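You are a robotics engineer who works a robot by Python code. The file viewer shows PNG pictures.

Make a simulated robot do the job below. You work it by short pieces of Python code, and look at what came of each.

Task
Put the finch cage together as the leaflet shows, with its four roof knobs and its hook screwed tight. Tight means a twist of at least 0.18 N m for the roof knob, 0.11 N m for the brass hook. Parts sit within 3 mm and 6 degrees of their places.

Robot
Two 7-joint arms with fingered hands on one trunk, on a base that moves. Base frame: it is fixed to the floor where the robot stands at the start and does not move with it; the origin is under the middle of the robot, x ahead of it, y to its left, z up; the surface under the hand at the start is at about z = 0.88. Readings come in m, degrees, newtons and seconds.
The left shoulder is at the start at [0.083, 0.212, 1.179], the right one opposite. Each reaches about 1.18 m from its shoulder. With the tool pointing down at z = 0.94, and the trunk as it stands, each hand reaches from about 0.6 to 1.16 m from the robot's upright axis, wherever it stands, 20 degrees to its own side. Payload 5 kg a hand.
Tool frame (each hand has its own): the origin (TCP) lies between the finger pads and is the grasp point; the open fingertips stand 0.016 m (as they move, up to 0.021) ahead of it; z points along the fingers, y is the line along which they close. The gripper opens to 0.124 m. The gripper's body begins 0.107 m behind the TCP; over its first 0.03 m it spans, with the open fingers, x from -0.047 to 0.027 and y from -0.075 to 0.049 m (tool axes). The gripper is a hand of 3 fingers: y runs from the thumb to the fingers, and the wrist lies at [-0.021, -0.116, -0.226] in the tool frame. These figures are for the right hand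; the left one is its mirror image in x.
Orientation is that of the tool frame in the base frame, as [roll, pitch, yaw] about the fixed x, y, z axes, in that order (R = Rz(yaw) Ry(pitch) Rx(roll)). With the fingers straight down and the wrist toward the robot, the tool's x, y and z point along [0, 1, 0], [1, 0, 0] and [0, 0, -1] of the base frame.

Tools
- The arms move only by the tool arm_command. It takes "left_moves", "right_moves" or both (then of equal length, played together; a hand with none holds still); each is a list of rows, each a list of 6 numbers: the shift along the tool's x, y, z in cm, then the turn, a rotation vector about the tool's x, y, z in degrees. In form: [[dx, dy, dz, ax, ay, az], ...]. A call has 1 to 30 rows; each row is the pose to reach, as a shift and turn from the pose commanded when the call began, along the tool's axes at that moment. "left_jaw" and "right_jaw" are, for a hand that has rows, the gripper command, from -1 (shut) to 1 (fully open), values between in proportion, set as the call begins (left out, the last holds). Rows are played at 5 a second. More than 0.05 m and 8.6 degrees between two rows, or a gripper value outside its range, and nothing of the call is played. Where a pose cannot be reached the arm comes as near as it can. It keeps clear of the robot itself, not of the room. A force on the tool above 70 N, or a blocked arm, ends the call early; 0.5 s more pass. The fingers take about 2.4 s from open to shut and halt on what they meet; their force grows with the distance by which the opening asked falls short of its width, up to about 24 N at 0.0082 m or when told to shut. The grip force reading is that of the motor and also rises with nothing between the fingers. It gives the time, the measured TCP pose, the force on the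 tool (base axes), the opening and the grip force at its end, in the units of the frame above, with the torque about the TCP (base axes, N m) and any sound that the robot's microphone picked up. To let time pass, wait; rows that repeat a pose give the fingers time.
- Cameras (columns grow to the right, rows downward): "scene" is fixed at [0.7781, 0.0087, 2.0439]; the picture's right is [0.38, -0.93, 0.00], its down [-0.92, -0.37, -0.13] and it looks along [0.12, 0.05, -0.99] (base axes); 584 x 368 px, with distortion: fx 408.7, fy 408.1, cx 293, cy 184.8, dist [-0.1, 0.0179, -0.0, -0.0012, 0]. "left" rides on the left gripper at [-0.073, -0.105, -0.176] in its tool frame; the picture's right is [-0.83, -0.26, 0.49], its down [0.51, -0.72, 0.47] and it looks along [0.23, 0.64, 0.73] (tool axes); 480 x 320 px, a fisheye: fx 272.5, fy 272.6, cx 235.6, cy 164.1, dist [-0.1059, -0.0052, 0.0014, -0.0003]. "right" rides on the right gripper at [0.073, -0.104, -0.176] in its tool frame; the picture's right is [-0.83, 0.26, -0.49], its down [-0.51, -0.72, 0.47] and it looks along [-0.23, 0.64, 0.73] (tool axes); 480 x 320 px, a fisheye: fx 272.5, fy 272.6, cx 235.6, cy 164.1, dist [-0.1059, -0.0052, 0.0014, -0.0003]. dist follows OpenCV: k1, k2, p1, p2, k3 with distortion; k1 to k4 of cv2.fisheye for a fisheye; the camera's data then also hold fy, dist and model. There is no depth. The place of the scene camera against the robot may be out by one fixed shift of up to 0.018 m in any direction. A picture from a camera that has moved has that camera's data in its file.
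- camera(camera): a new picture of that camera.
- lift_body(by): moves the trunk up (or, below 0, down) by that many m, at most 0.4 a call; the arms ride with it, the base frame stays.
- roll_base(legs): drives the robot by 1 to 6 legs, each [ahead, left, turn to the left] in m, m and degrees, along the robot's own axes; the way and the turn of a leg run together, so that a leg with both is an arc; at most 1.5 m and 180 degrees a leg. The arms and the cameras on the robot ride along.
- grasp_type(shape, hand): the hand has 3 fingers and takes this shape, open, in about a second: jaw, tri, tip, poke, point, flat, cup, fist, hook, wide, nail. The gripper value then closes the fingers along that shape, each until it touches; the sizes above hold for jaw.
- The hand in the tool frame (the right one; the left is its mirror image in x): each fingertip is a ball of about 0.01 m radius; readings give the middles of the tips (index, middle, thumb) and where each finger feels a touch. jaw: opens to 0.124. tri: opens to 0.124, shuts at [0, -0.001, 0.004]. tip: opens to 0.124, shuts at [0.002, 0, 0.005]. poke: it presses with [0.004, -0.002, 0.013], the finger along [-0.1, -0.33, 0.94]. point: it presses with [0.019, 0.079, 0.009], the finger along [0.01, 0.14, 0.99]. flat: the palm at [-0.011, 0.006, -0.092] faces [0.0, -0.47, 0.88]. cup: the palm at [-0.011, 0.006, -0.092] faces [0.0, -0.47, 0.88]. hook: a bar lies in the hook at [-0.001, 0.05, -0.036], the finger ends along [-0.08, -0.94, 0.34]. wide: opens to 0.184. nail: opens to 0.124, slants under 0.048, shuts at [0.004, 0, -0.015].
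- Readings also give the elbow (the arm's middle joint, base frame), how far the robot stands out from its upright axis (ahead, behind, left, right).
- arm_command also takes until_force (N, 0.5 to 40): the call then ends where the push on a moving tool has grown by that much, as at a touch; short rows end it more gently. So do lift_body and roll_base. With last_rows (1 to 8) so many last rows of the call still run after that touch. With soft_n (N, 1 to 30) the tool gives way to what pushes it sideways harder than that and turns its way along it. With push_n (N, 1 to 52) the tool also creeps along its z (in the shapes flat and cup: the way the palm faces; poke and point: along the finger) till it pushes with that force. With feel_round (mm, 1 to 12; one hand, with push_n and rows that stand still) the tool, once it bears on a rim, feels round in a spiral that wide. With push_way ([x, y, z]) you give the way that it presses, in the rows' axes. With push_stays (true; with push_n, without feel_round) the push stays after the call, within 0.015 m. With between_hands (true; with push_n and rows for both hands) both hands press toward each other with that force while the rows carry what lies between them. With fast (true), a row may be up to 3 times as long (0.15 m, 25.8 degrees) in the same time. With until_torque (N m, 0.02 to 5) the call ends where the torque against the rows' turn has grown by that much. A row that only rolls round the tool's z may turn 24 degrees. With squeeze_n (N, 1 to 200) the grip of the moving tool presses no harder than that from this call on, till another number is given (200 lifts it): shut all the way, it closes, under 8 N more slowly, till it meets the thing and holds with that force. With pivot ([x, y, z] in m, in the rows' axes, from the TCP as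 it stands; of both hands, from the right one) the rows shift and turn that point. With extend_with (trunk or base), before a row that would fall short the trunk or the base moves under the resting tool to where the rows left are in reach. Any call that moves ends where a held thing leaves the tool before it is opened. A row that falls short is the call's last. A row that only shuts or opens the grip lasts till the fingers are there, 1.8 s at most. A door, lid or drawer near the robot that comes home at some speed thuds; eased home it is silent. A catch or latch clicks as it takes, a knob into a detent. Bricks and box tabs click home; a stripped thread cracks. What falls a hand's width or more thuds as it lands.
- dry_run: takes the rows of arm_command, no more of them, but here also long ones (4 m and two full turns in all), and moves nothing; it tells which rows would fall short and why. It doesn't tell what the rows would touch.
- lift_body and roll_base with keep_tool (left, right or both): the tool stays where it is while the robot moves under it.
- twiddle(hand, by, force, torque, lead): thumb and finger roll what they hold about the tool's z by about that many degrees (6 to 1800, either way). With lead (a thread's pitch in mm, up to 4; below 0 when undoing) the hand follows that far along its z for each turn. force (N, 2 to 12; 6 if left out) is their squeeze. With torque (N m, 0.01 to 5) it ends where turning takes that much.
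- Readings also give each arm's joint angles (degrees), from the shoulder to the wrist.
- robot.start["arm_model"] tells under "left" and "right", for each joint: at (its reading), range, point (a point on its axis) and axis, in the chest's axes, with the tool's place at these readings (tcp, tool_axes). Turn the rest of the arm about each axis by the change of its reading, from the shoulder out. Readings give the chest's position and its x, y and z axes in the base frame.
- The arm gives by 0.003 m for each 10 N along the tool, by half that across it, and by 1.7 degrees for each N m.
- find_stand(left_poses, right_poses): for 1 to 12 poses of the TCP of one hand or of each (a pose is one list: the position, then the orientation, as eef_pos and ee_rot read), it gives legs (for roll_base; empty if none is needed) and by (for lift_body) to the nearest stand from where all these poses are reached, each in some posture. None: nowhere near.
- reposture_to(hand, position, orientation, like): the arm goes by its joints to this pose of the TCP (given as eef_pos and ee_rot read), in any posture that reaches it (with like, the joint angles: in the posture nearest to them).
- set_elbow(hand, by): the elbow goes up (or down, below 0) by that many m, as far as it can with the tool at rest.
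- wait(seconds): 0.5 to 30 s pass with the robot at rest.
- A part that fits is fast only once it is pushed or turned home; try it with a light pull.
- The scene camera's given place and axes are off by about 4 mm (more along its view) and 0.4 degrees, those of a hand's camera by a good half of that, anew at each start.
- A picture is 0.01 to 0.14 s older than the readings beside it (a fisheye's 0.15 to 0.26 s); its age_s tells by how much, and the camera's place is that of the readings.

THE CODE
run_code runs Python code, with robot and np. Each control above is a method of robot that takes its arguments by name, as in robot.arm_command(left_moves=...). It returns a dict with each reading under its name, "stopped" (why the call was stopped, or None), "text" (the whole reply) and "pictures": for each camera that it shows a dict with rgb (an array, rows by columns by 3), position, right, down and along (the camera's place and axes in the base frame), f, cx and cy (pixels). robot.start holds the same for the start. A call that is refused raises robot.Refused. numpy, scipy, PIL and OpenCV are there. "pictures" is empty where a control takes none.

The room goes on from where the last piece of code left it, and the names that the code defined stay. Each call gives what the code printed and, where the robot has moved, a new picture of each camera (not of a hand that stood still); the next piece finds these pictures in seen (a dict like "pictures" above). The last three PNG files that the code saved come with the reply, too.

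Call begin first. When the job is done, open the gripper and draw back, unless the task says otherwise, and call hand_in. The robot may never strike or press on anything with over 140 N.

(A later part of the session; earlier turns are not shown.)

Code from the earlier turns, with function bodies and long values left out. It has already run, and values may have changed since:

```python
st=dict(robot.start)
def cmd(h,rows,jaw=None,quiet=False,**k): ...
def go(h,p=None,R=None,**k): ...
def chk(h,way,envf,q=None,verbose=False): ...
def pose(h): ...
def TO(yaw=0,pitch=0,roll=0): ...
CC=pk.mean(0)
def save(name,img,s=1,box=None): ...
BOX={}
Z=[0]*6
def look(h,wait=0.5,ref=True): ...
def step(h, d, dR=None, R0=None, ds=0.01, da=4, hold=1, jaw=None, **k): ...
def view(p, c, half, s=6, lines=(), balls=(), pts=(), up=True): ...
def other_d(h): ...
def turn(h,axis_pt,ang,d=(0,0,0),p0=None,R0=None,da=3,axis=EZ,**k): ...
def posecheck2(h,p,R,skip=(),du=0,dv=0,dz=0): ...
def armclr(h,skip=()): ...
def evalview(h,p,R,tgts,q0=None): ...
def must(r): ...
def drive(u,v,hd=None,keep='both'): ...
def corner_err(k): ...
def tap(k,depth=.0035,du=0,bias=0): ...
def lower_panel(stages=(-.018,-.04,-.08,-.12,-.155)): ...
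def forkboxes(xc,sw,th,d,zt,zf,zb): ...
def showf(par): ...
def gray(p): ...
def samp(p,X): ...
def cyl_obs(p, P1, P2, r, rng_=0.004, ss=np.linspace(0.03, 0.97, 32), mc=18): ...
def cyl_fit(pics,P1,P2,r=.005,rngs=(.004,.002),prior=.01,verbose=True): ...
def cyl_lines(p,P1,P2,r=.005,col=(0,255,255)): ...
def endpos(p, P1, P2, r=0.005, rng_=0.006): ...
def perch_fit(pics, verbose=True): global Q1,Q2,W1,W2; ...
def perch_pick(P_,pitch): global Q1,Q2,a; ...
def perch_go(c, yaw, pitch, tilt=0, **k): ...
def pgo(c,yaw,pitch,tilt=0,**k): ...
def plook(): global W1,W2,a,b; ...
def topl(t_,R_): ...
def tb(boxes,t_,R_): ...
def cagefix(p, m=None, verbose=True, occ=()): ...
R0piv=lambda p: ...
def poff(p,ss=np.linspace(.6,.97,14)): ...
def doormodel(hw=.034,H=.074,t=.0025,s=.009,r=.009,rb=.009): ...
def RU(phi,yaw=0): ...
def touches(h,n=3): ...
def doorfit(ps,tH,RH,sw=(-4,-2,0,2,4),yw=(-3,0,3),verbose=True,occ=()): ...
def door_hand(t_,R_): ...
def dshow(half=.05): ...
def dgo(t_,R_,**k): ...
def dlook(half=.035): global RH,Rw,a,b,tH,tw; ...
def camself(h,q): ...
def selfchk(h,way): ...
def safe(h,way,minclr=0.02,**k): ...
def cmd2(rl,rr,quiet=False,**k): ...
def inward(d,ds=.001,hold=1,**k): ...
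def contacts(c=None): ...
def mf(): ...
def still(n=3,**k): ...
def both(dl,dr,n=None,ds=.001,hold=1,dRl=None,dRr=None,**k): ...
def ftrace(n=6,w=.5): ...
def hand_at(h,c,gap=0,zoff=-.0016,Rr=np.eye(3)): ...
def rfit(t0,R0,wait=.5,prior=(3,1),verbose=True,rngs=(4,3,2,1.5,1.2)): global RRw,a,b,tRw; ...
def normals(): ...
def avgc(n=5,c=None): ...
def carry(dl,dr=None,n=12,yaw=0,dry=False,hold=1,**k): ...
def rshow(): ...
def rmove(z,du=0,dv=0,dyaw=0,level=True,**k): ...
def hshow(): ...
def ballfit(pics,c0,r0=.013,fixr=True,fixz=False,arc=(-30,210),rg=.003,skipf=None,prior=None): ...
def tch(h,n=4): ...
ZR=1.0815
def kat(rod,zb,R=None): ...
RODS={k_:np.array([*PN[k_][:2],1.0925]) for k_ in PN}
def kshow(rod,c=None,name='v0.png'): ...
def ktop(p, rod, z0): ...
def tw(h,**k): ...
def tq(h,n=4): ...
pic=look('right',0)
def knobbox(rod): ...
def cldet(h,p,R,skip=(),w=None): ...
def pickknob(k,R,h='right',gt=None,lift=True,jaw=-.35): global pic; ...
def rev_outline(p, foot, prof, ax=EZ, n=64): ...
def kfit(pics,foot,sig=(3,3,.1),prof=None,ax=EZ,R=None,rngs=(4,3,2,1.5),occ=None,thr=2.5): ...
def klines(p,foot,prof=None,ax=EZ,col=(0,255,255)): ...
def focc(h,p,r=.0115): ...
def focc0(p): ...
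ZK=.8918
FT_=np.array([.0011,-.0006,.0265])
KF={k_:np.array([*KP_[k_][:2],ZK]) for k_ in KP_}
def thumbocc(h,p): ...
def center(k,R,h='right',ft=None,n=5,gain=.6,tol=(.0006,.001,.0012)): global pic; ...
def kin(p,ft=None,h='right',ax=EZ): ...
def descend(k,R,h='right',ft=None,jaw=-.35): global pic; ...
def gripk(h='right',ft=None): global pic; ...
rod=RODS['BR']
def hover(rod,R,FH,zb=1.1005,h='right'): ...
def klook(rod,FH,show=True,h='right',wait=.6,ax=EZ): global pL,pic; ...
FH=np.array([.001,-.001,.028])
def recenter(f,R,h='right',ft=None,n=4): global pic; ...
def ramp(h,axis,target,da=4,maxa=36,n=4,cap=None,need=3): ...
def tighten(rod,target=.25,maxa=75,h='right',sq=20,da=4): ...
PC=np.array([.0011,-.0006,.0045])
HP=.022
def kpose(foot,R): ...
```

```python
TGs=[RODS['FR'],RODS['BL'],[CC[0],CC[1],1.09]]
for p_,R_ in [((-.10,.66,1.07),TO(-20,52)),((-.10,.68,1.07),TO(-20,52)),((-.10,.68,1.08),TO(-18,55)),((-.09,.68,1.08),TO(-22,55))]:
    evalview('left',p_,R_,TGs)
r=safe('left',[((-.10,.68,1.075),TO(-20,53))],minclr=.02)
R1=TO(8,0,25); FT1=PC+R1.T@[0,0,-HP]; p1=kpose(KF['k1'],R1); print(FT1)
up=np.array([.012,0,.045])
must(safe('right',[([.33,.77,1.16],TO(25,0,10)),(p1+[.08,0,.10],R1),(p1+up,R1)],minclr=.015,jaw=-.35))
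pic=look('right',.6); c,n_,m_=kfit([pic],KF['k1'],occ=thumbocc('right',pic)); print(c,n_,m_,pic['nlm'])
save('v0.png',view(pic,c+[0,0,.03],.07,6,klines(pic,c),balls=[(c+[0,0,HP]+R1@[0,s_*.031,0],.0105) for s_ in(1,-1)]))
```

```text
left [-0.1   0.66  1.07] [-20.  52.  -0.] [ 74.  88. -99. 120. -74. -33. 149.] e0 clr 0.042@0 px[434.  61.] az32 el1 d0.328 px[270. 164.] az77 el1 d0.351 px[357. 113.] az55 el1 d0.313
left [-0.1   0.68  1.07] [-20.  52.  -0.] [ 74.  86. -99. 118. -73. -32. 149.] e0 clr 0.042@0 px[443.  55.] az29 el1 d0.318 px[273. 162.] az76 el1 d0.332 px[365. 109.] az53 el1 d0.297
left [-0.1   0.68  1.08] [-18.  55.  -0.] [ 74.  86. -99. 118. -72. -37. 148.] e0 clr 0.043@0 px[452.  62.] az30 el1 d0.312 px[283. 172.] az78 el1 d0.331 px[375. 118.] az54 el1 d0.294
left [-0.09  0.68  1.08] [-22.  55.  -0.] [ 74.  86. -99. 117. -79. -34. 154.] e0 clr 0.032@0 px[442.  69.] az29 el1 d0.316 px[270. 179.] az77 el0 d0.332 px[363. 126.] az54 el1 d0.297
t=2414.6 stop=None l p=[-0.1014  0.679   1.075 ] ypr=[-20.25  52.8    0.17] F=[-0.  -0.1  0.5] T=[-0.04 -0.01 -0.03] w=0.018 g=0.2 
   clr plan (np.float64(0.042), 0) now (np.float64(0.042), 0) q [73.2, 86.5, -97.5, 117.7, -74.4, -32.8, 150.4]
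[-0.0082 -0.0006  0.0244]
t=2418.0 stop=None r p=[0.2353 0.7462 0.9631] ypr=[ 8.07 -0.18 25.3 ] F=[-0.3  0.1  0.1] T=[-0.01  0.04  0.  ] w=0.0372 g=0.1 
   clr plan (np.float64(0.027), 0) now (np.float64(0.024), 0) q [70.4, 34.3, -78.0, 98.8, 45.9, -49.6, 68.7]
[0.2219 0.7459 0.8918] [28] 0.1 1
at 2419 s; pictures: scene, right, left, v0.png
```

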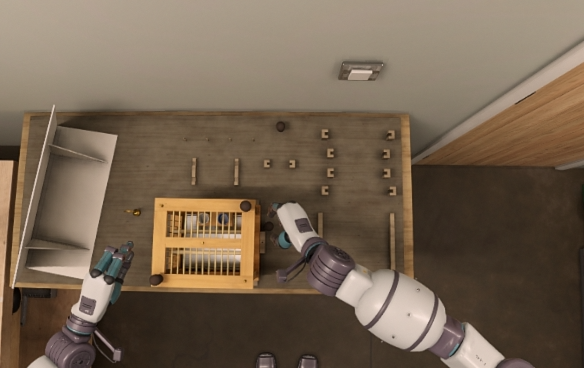

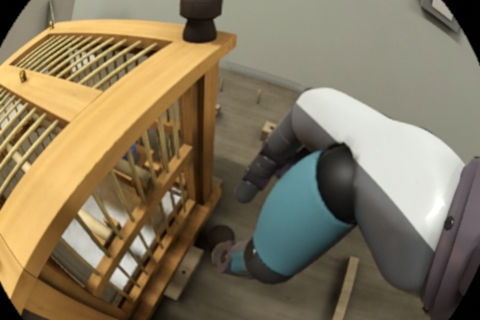

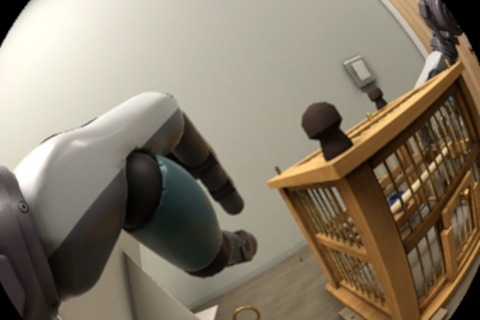

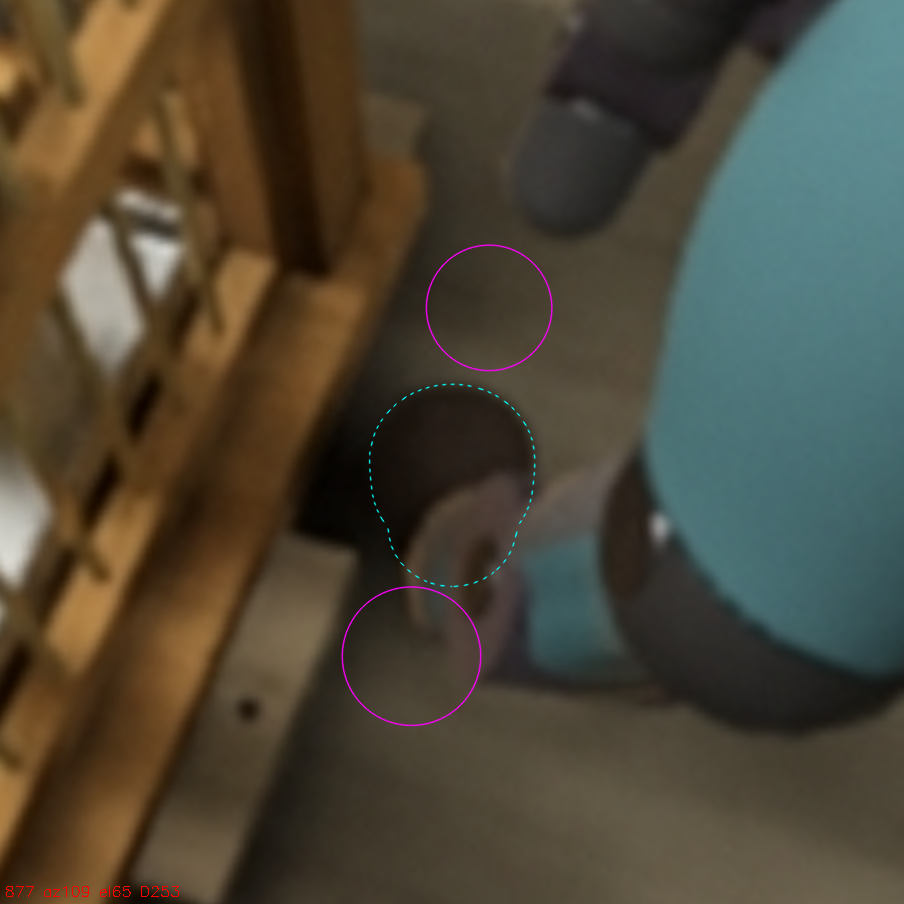

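```python
KF['k1']=c
descend('k1',R1,ft=FT1); print(armclr('right',skip=('k1','base')))
if center('k1',R1,ft=FT1,tol=(.0007,.001,.0012)): FH=gripk(ft=FT1); print(FH)
```

```text
hover [0.2219 0.7459 0.8918] [25] 0.11 1
t=2421.5 stop=None r p=[0.2242 0.7443 0.916 ] ypr=[ 8.07 -0.18 25.3 ] F=[0.5 0.  1.1] T=[ 0.02 -0.02 -0.03] w=0.0372 g=0.0 
(np.float64(0.021), 3)
err [-0.   0.3 -0.9] [36] 0.1 [0.2217 0.7458 0.8918]
t=2424.9 stop=None r p=[0.2242 0.7442 0.9161] ypr=[ 8.07 -0.18 25.3 ] F=[ 0.4  0.6 -0.4] T=[-0.04  0.01  0.02] w=0.0196 g=4.6 left_mean force: [0.17, -0.04, -0.12] | right_mean force: [0.06, 0.02, -0.05] | right_touch: [[0.0024, 0.0117, 0.0057], -, [0.0002, -0.0132, 0.003]]
t 2426.2 touch [[2.3, 12.4, 6.1], [0.6, -13.2, 3.2]] tips [[2.4, 19.7, 6.3], [-0.4, -22.3, 3.6]] w 0.0196 g 5.1
(array([-8.6, -0.9, 24.3]), [26], np.float64(0.11))
t 2427.3 touch [[2.0, 12.2, 5.7], [0.2, -13.1, 3.2]] tips [[2.4, 19.7, 6.3], [-0.4, -22.3, 3.6]] w 0.0196 g 4.9
(array([-8.5, -0.9, 24.3]), [27], np.float64(0.09))
[-0.0085 -0.0009  0.0243]
at 2430 s; pictures: scene, right, v0.png
```

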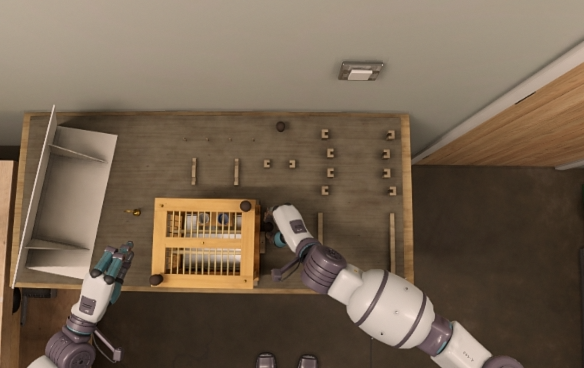

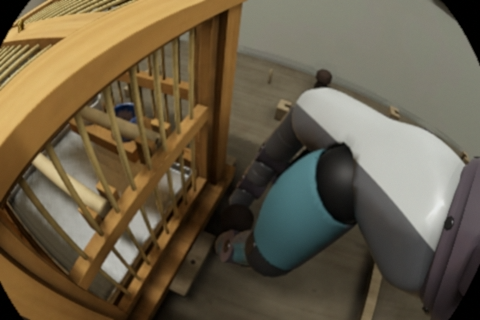

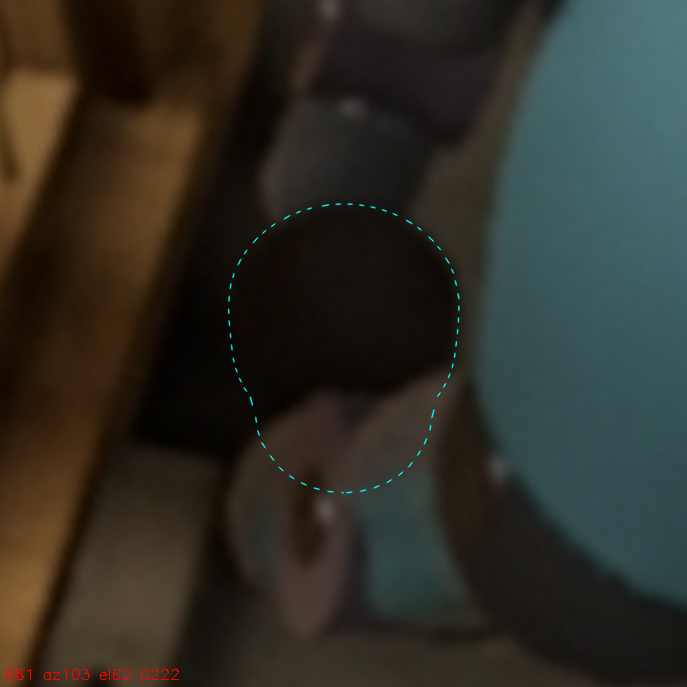

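```python
BOX.pop('k1',None)
def setdown(foot,R,FH,h='right'):
    global pic
    must(step(h,np.array(foot)+[0,0,.003]-R@FH-pose(h)[0],ds=.008,quiet=True))
    r=step(h,[0,0,-.005],ds=.0007,until_force=1.5,quiet=True); print(r['stopped'] is not None,pose(h)[0]+R@FH,mf()[h=='right'])
    cmd(h,[Z]*4,jaw=-.3,quiet=True)
    pic=look(h,.5); c,n_,m_=kfit([pic],[*(pic['p']+pic['R']@FH)[:2],ZK],occ=thumbocc(h,pic)); print(c,n_,m_); return c
must(step('right',[.012,0,.012],ds=.005,quiet=True)); must(step('right',[.068,-.012,0],ds=.012,quiet=True))
c=setdown([.301,.734,ZK],R1,FH); KF['k1']=c
must(step('right',[.012,0,.045],ds=.012,quiet=True))
RK=TO(45,0)
must(safe('right',[(c-RK@FT_+[0,0,.045],RK)],minclr=.015,jaw=-.35))
descend('k1',RK)
if center('k1',RK): FH=gripk(); print(FH)
```

```text
False [0.3005 0.7336 0.891 ] [ 0.11  0.03 -0.03]
[0.3007 0.7333 0.8918] [50] 0.14
t=2441.9 stop=None r p=[0.3027 0.7351 0.9638] ypr=[45.18 -0.2  -0.2 ] F=[0.4 0.5 0.4] T=[-0.05  0.02  0.  ] w=0.041 g=0.1 
   clr plan (np.float64(0.054), 0) now (np.float64(0.054), 0) q [82.2, 37.5, -89.6, 97.9, 63.6, -47.0, 19.5]
hover [0.3011 0.7335 0.8918] [51] 0.26 4
t=2444.7 stop=None r p=[0.3016 0.7341 0.9207] ypr=[45.18  0.1   0.3 ] F=[-0.  -0.1 -0.1] T=[0.03 0.01 0.  ] w=0.041 g=0.0 
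err [-0.9  0.   0.5] [58] 0.13 [0.3008 0.7335 0.8918]
err [-0.9  0.2  0.6] [55] 0.15 [0.3008 0.7336 0.8918]
err [-0.2  0.9 -0.3] [55] 0.12 [0.3008 0.7337 0.8918]
t=2452.0 stop=None r p=[0.3018 0.7328 0.9185] ypr=[45.18  0.1   0.3 ] F=[ 0.  -0.2 -0.6] T=[-0.03  0.   -0.02] w=0.0224 g=5.3 left_mean force: [0.07, -0.08, -0.09] | right_mean force: [0.06, -0.29, 0.03] | right_touch: [[0.0016, 0.0139, 0.005], -, [0.0011, -0.0115, 0.0035]]
t 2453.4 touch [[1.2, 13.7, 5.0], [1.0, -10.8, 4.2]] tips [[2.2, 22.7, 5.2], [-0.9, -19.7, 4.4]] w 0.0224 g 4.7
(array([ 0.9,  0.2, 26.5]), [39], np.float64(0.12))
t 2454.5 touch [[0.9, 14.6, 5.4], [1.1, -10.8, 4.2]] tips [[2.2, 22.7, 5.2], [-0.9, -19.7, 4.4]] w 0.0223 g 5.1
(array([ 1.1,  0.3, 26.5]), [38], np.float64(0.15))
[0.0011 0.0003 0.0265]
at 2458 s; pictures: scene, right, v0.png
```

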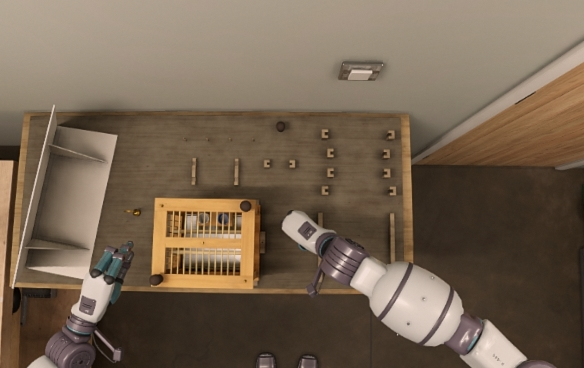

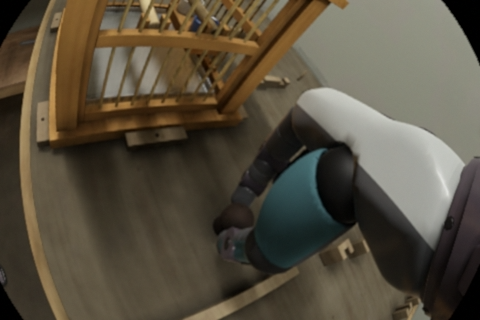

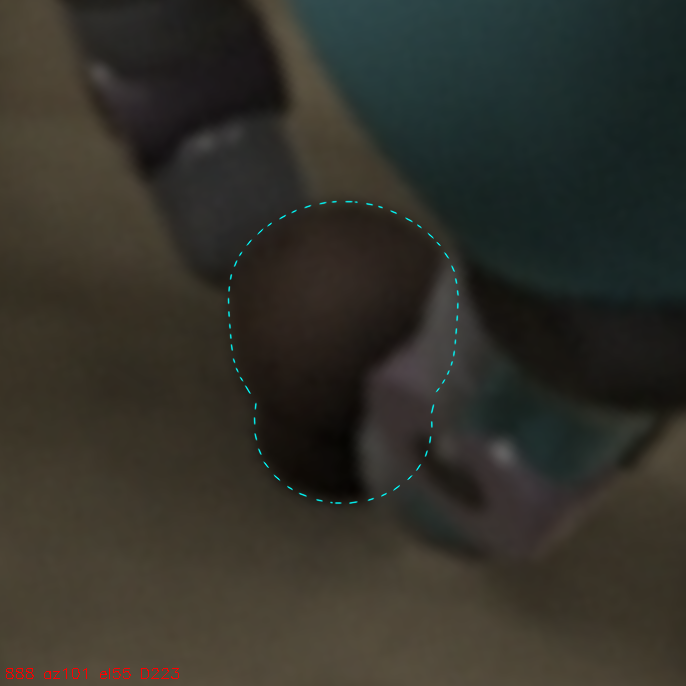

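```python
rod=RODS['FR']; FH=FH+[0,0,.001]
must(step('right',[0,0,.05],ds=.015,quiet=True))
must(safe('right',[([.30,.70,1.165],RK),(np.array([*rod[:2],1.135])-RK@FH,RK)],minclr=.015))
hover(rod,RK,FH); tch('right',2); f_=klook(rod,FH)
```

```text
t=2461.8 stop=None r p=[0.1792 0.6191 1.1624] ypr=[44.68  0.   -0.5 ] F=[-0.3  0.2  0.1] T=[ 0.03 -0.03 -0.02] w=0.0228 g=4.3 right_touch: [[0.0008, 0.015, 0.0049], -, [0.0028, -0.0091, 0.0039]]
   clr plan (np.float64(0.052), 5) now (np.float64(0.058), 0) q [96.0, 30.8, -84.5, 116.2, 64.9, -66.5, 42.9]
t 2463.5 touch [[0.5, 14.7, 4.8], [1.2, -11.1, 4.9]] tips [[2.2, 22.7, 5.2], [0.1, -19.1, 3.4]] w 0.0221 g 5.3
foot-rod [ 0.2 -0.9  8.9] [14, 54] 0.13 own cam [-1.3  1.6  8.1] in hand [ 1.2 -1.8 26.7] lm 4 1 F [-0.1  -0.11 -0.34]
at 2464 s; pictures: scene, right, v0.png
```

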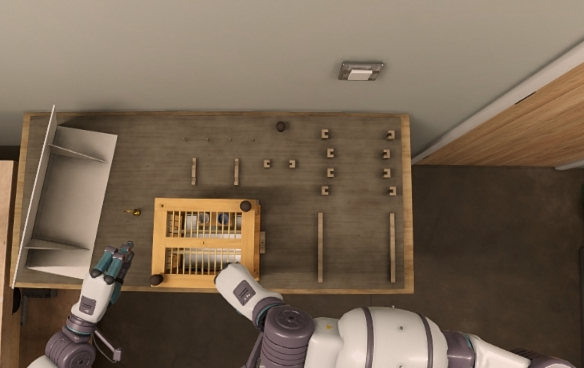

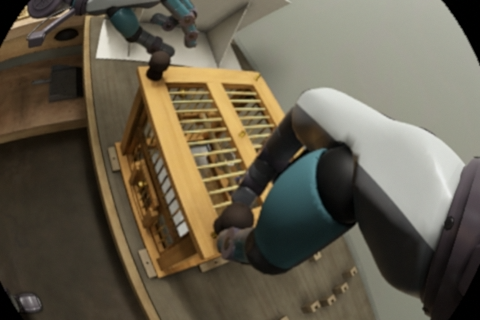

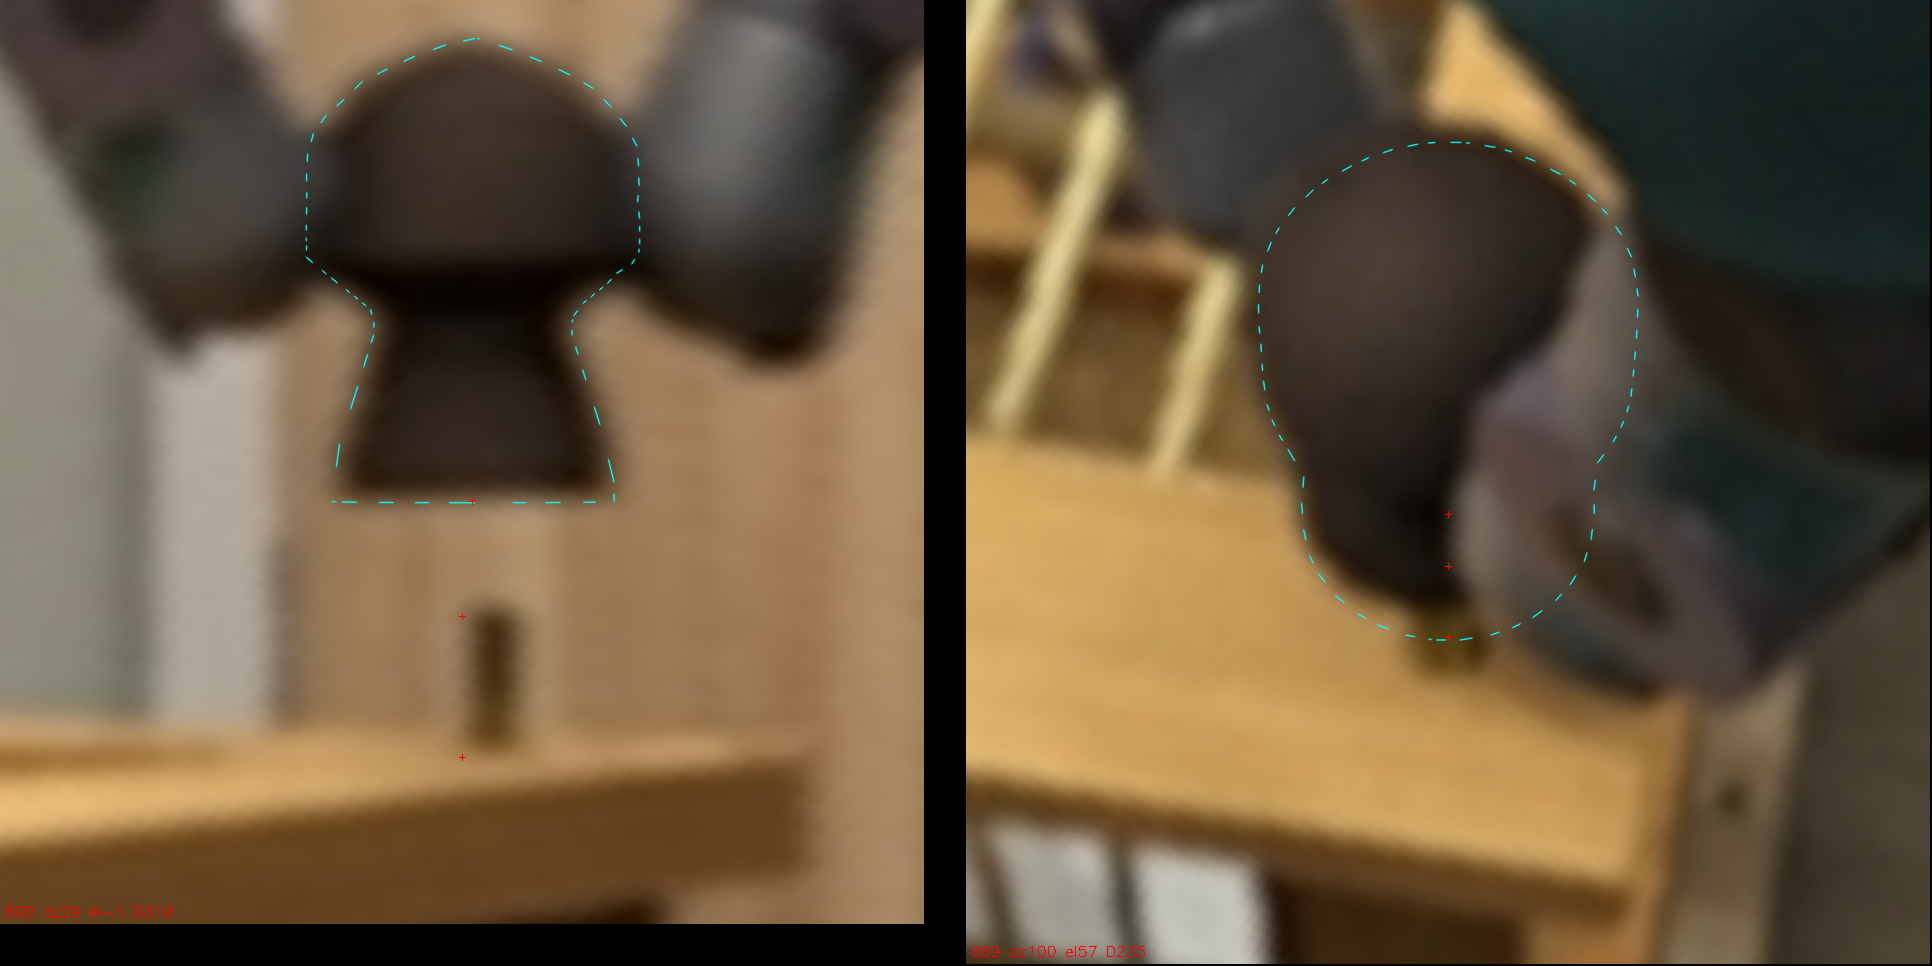

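```python
step('right',[.0011,-.0013,-.005],ds=.0015,quiet=True); f_=klook(rod,FH)
```

```text
foot-rod [ 0.2 -1.1  4.2] [31, 59] 0.14 own cam [-0.4  0.5  3. ] in hand [ 1.2 -0.7 26.3] lm 4 1 F [ 0.11 -0.26 -0.4 ]
at 2466 s; pictures: scene, right, v0.png
```

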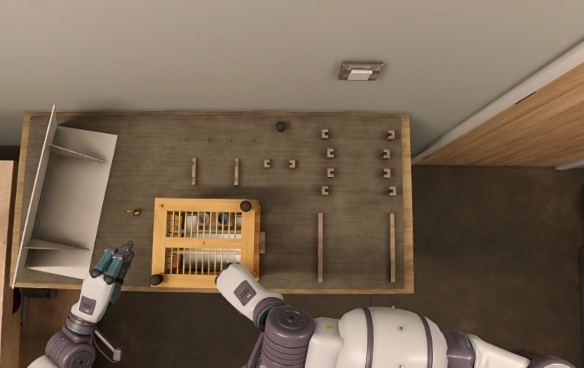

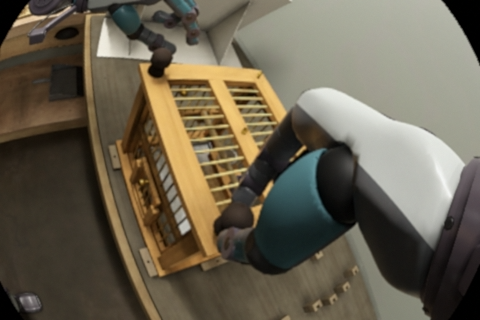

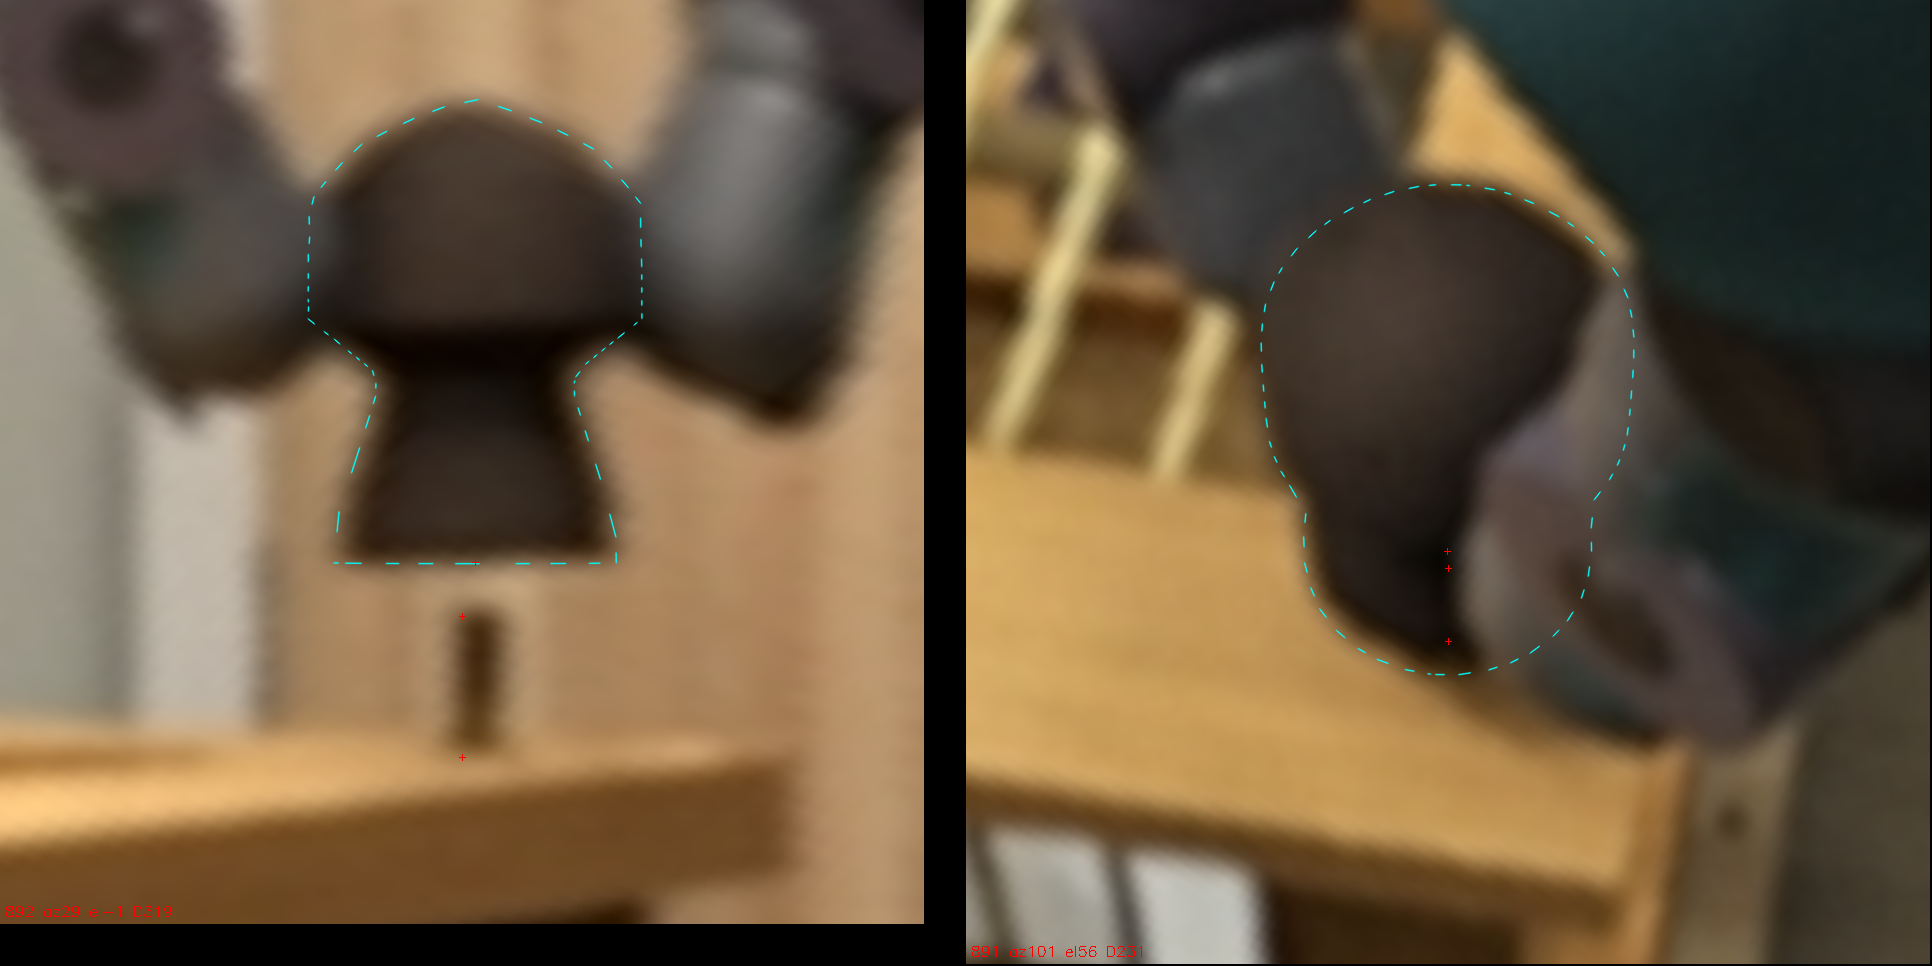

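```python
r=step('right',[0,0,-.0135],ds=.0008,until_force=2.0); f_=klook(rod,FH)
if f_[2]-rod[2]<-.006:
    r=tw('right',by=360,force=5,torque=.08,lead=1.0); f_=klook(rod,FH,show=False)
    r=tw('right',by=800,force=6,torque=.08,lead=1.0); f_=klook(rod,FH)
```

```text
t=2469.6 stop=TOUCH row 17  r p=[0.1795 0.6154 1.1126] ypr=[45.08  0.4   0.2 ] F=[-0.5  0.2  1.1] T=[-0.02  0.03  0.02] w=0.0205 g=4.6 right_touch: [[0.0011, 0.0147, 0.0048], -, [0.0016, -0.0105, 0.0044]]
foot-rod [ 0.4 -2.  -7.2] [22, 55] 0.16 own cam [-0.5 -0.2 -7.9] in hand [ 1.1 -0.9 26.8] lm 3 1 F [-0.66  0.23  1.15]
t 2490.7 None ['right_wrist_force: [-0.2, 0.1, 0.1]', 'right_ft_torque: [0.01, 0.05, 0.0]', 'right_gripper_width: 0.0199', 'right_grip_force: 0.0'] ['fingers rolled: 358.0', 'strokes: 10'] [45.18  0.3   0.1 ] [0.1797 0.616  1.1123]
foot-rod [ 0.3 -1.6 -8.2] [32, 49] 0.24 own cam [-0.5 -0.2 -8.8] in hand [ 1.3 -0.8 26.9] lm 2 1 F [0.15 0.3  0.12]
t 2533.4 the twist at the wrist rose to the torque asked for ['right_wrist_force: [0.1, 0.3, -0.4]', 'right_ft_torque: [0.0, 0.0, 0.0]', 'right_gripper_width: 0.0439', 'right_grip_force: 0.0'] ['fingers rolled: 611.0', 'strokes: 15', 'stopped: the twist at the wrist rose to the torque asked for'] [45.88  0.3   0.3 ] [0.1801 0.6165 1.1101]
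foot-rod [  0.   -1.1 -10.2] [49, 48] 0.25 own cam [ -0.3  -0.2 -10.7] in hand [ 0.8 -0.6 26.9] lm 2 1 F [ 0.1  -0.07  0.24]
at 2534 s; pictures: scene, right, v0.png
```

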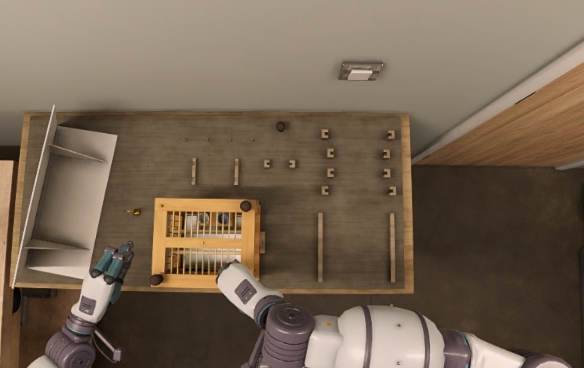

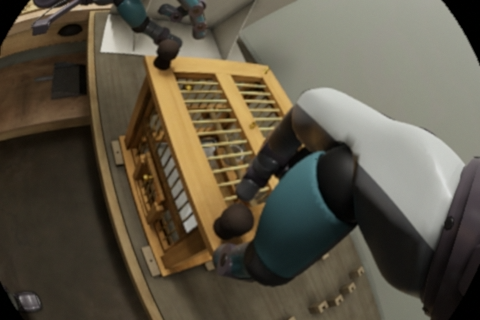

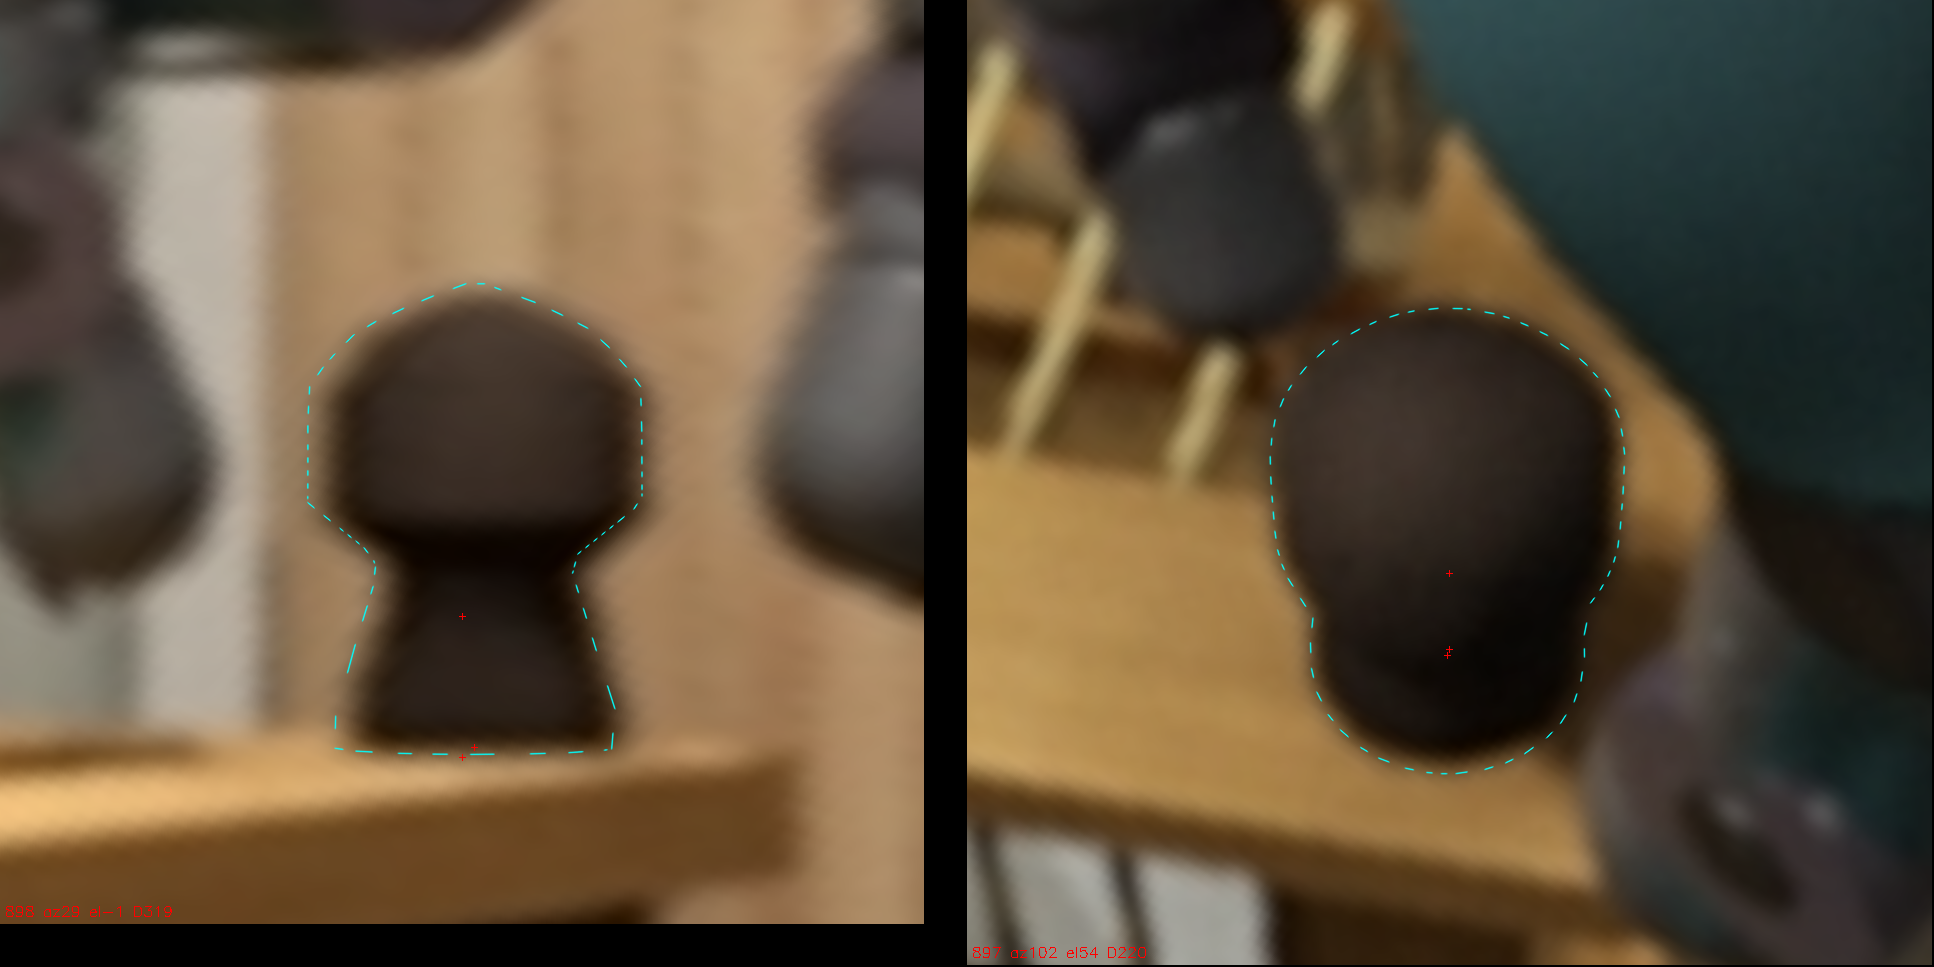

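```python
w_=[(pose('right')[0],TO(y_,0)) for y_ in(90,45,0)]
print(chk('right',w_,other_d('right')), selfchk('right',w_)[0].min())
recenter(rod,TO(90,0))
print(tighten(KF['x'],target=.25,maxa=88)); f_=klook(rod,FH)
```

```text
((np.float64(0.01), 0), np.float64(0.0), array([ 93.,  23., -89., 118.,  48., -93.,  92.])) 0.056
err [ 0.9 -1.7 -1. ] [58] 0.28 [0.1778 0.6171 1.0815]
err [-0.2 -0.5  0.3] [58] 0.28 [0.1779 0.6174 1.0815]
4:0.026(F0.7) 8:0.072(F1.8) 12:0.168(F0.2) 16:0.152(F0.8) 20:0.169(F0.8) 24:0.194(F0.4) 28:0.192(F0.7) 32:0.179(F0.3) 36:0.217(F0.8) 40:0.220(F0.5) 44:0.237(F2.5) 48:0.255(F0.8) 52:0.267(F0.6) 56:0.285(F0.1) 
held [-0.002  0.026  0.266] [ 0.4 -0.1  0. ] [[0.0024, 0.0121, 0.005], None, [0.0007, -0.0137, 0.0029]]
eased [0.021 0.04  0.065]
0.266
foot-rod [  0.3  -1.3 -10.4] [58, 61] 0.31 own cam [  0.1  -0.1 -11.6] in hand [ 2.  -2.7 26.3] lm 2 1 F [-0.15  0.08  0.07]
at 2577 s; pictures: scene, right, v0.png
```

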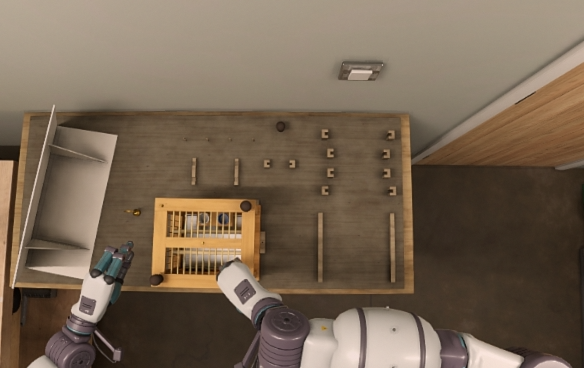

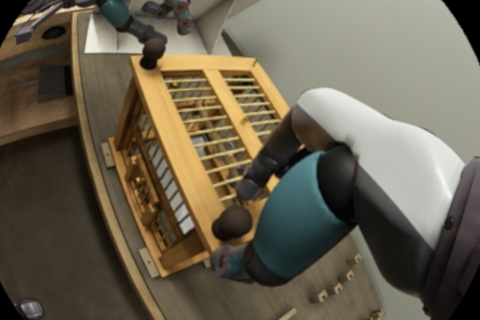

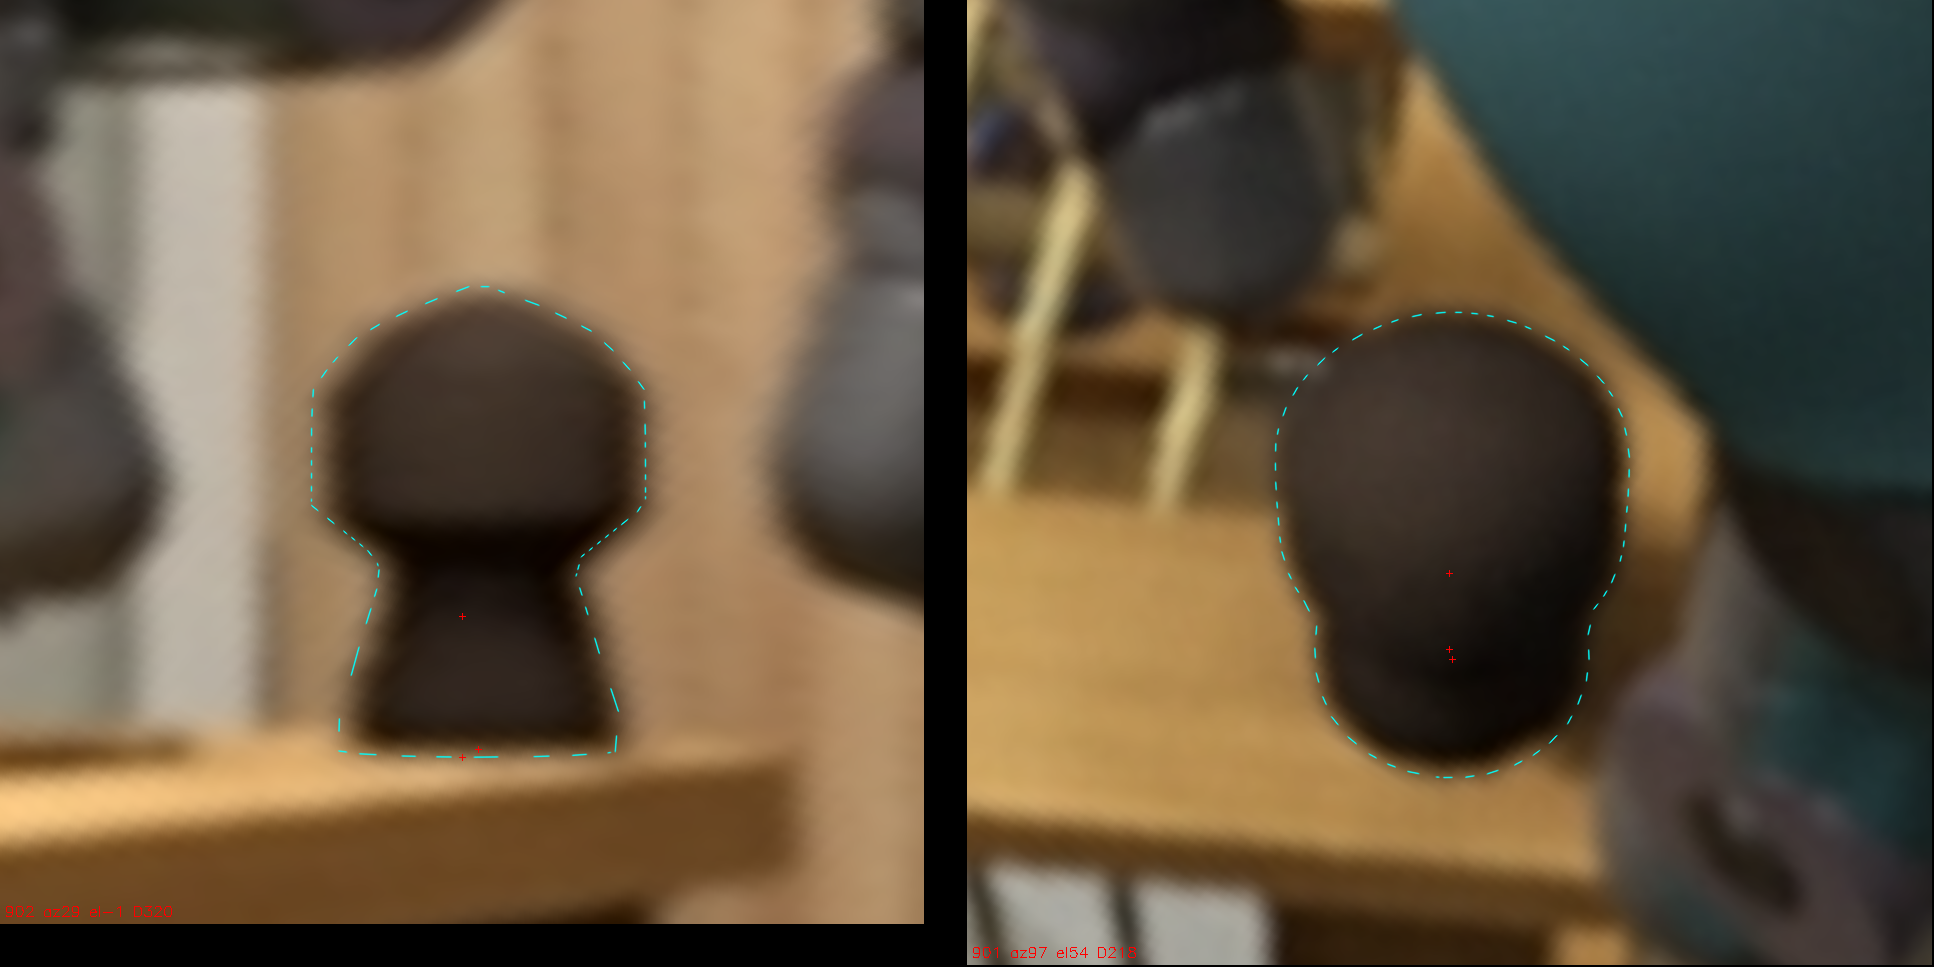

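```python
must(step('right',[0,0,.06],ds=.015,quiet=True)); BOX['knFR']=knobbox(RODS['FR'])
R4=TO(70,0,-30); FT4=PC+R4.T@[0,0,-HP]; p4=kpose(KF['k4'],R4)
must(safe('right',[([.30,.75,1.17],TO(55,0,0)),([.30,.90,1.05],TO(65,0,-20))],minclr=.02,jaw=-.35))
drive(.268,.09)
must(safe('right',[(p4+[.005,-.02,.06],R4),(p4+[0,-.008,.04],R4)],minclr=.02))
pic=look('right',.6); c,n_,m_=kfit([pic],KF['k4'],occ=thumbocc('right',pic)); print(c,n_,m_,pic['nlm'])
save('v0.png',view(pic,c+[0,0,.03],.07,6,klines(pic,c),balls=[(c+[0,0,HP]+R4@[0,s_*.031,0],.0105) for s_ in(1,-1)]))
```

```text
t=2581.6 stop=None r p=[0.2996 0.8993 1.0497] ypr=[ 65.01   0.09 -19.7 ] F=[0.3 0.2 0.3] T=[ 0.02 -0.02  0.03] w=0.0401 g=0.0 
   clr plan (np.float64(0.046), 0) now (np.float64(0.081), 5) q [89.0, 26.7, -86.6, 75.5, 76.2, -45.9, -22.3]
drive None [0.2684 0.0902 1.3752] 88.1 [69.7, 91.9, -98.5, 124.0, -77.1, -36.1, 150.2] [88.2, 32.2, -86.9, 88.2, 68.9, -47.3, -12.4] (np.float64(0.051), 3) (np.float64(0.082), 5)
t=2585.3 stop=None r p=[0.2481 1.0201 0.957 ] ypr=[ 69.78  -0.   -29.7 ] F=[ 0.6  0.3 -0.1] T=[ 0.03 -0.06  0.  ] w=0.0401 g=0.0 
   clr plan (np.float64(0.02), 0) now (np.float64(0.02), 0) q [83.1, 16.5, -88.3, 60.7, 69.8, -34.7, -32.0]
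[0.25   1.0268 0.8918] [64] 0.29 1
at 2586 s; pictures: scene, right, v0.png
```

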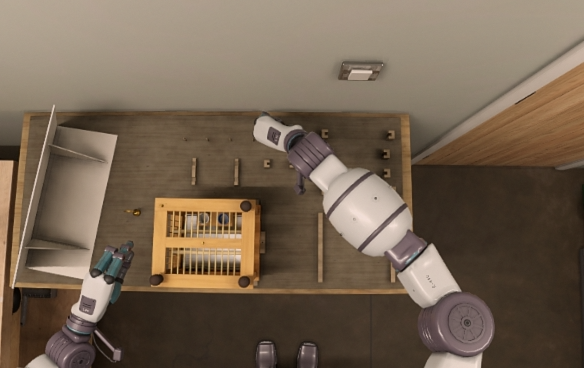

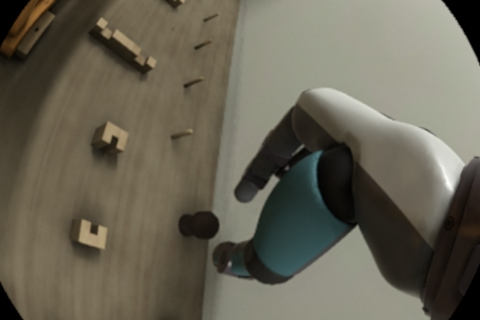

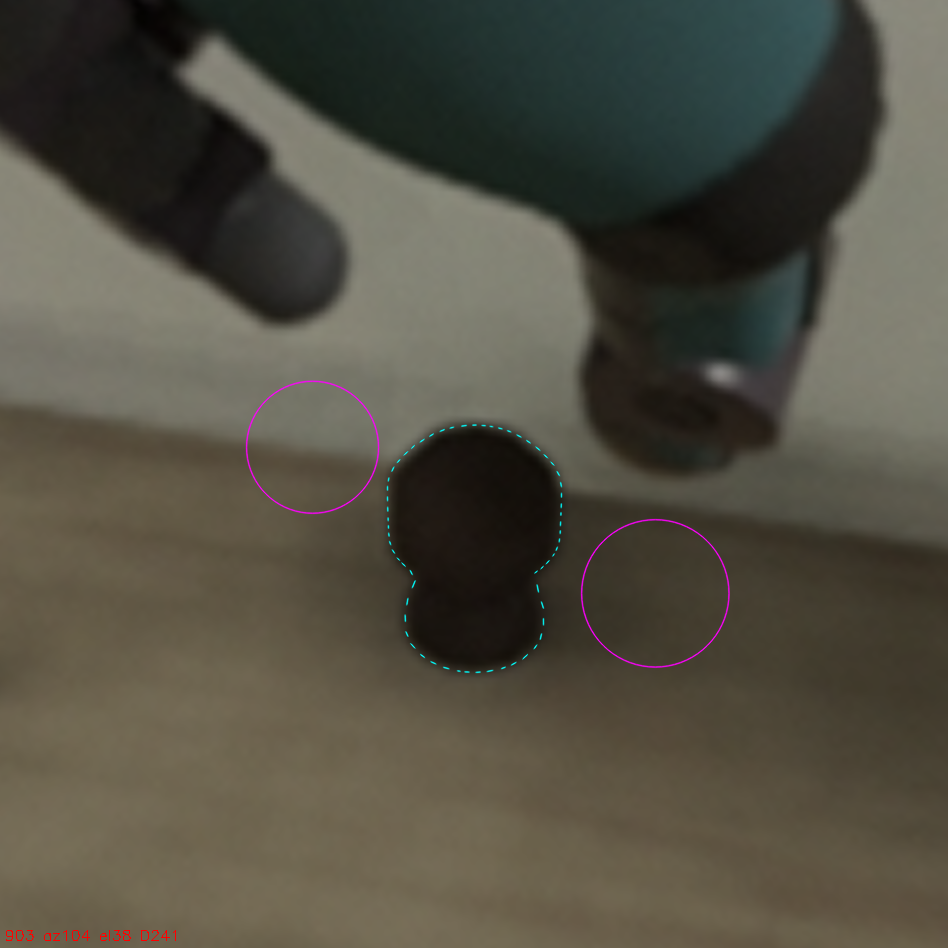

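```python
KF['k4']=c
descend('k4',R4,ft=FT4); print(armclr('right',skip=('k4',)))
if center('k4',R4,ft=FT4,tol=(.0007,.001,.0012)): FH=gripk(ft=FT4); print(FH,FT4)
```

```text
hover [0.2499 1.0269 0.8918] [64] 0.26 1
t=2588.4 stop=None r p=[0.25   1.0253 0.9184] ypr=[ 69.93   0.09 -29.8 ] F=[-0.2  0.6 -0.9] T=[ 0.02 -0.04 -0.01] w=0.0401 g=0.1 
(np.float64(0.028), 3)
err [ 0.6 -0.1  0.8] [61] 0.27 [0.2504 1.0268 0.8918]
t=2591.6 stop=None r p=[0.2495 1.0265 0.9196] ypr=[ 69.93   0.09 -29.9 ] F=[-0.3  0.   0.7] T=[ 0.    0.   -0.02] w=0.026 g=5.1 left_mean force: [-0.02, -0.06, 0.09] | right_mean force: [-0.3, -0.08, 0.31] | right_touch: [[0.0017, 0.0131, 0.0049], -, [0.0009, -0.0126, 0.0023]]
t 2592.9 touch [[2.2, 12.4, 5.0], [1.3, -12.7, 2.0]] tips [[2.3, 19.7, 5.0], [0.2, -22.1, 2.8]] w 0.0257 g 4.9
(array([13.2, -2.1, 22.9]), [45], np.float64(0.28))
t 2594.0 touch [[1.7, 13.0, 5.5], [0.4, -13.3, 2.0]] tips [[2.3, 19.7, 5.0], [0.2, -22.1, 2.8]] w 0.0257 g 5.6
(array([13.2, -2. , 22.9]), [46], np.float64(0.28))
[ 0.0132 -0.002   0.0229] [ 0.0121 -0.0006  0.0236]
at 2597 s; pictures: scene, right, v0.png
```

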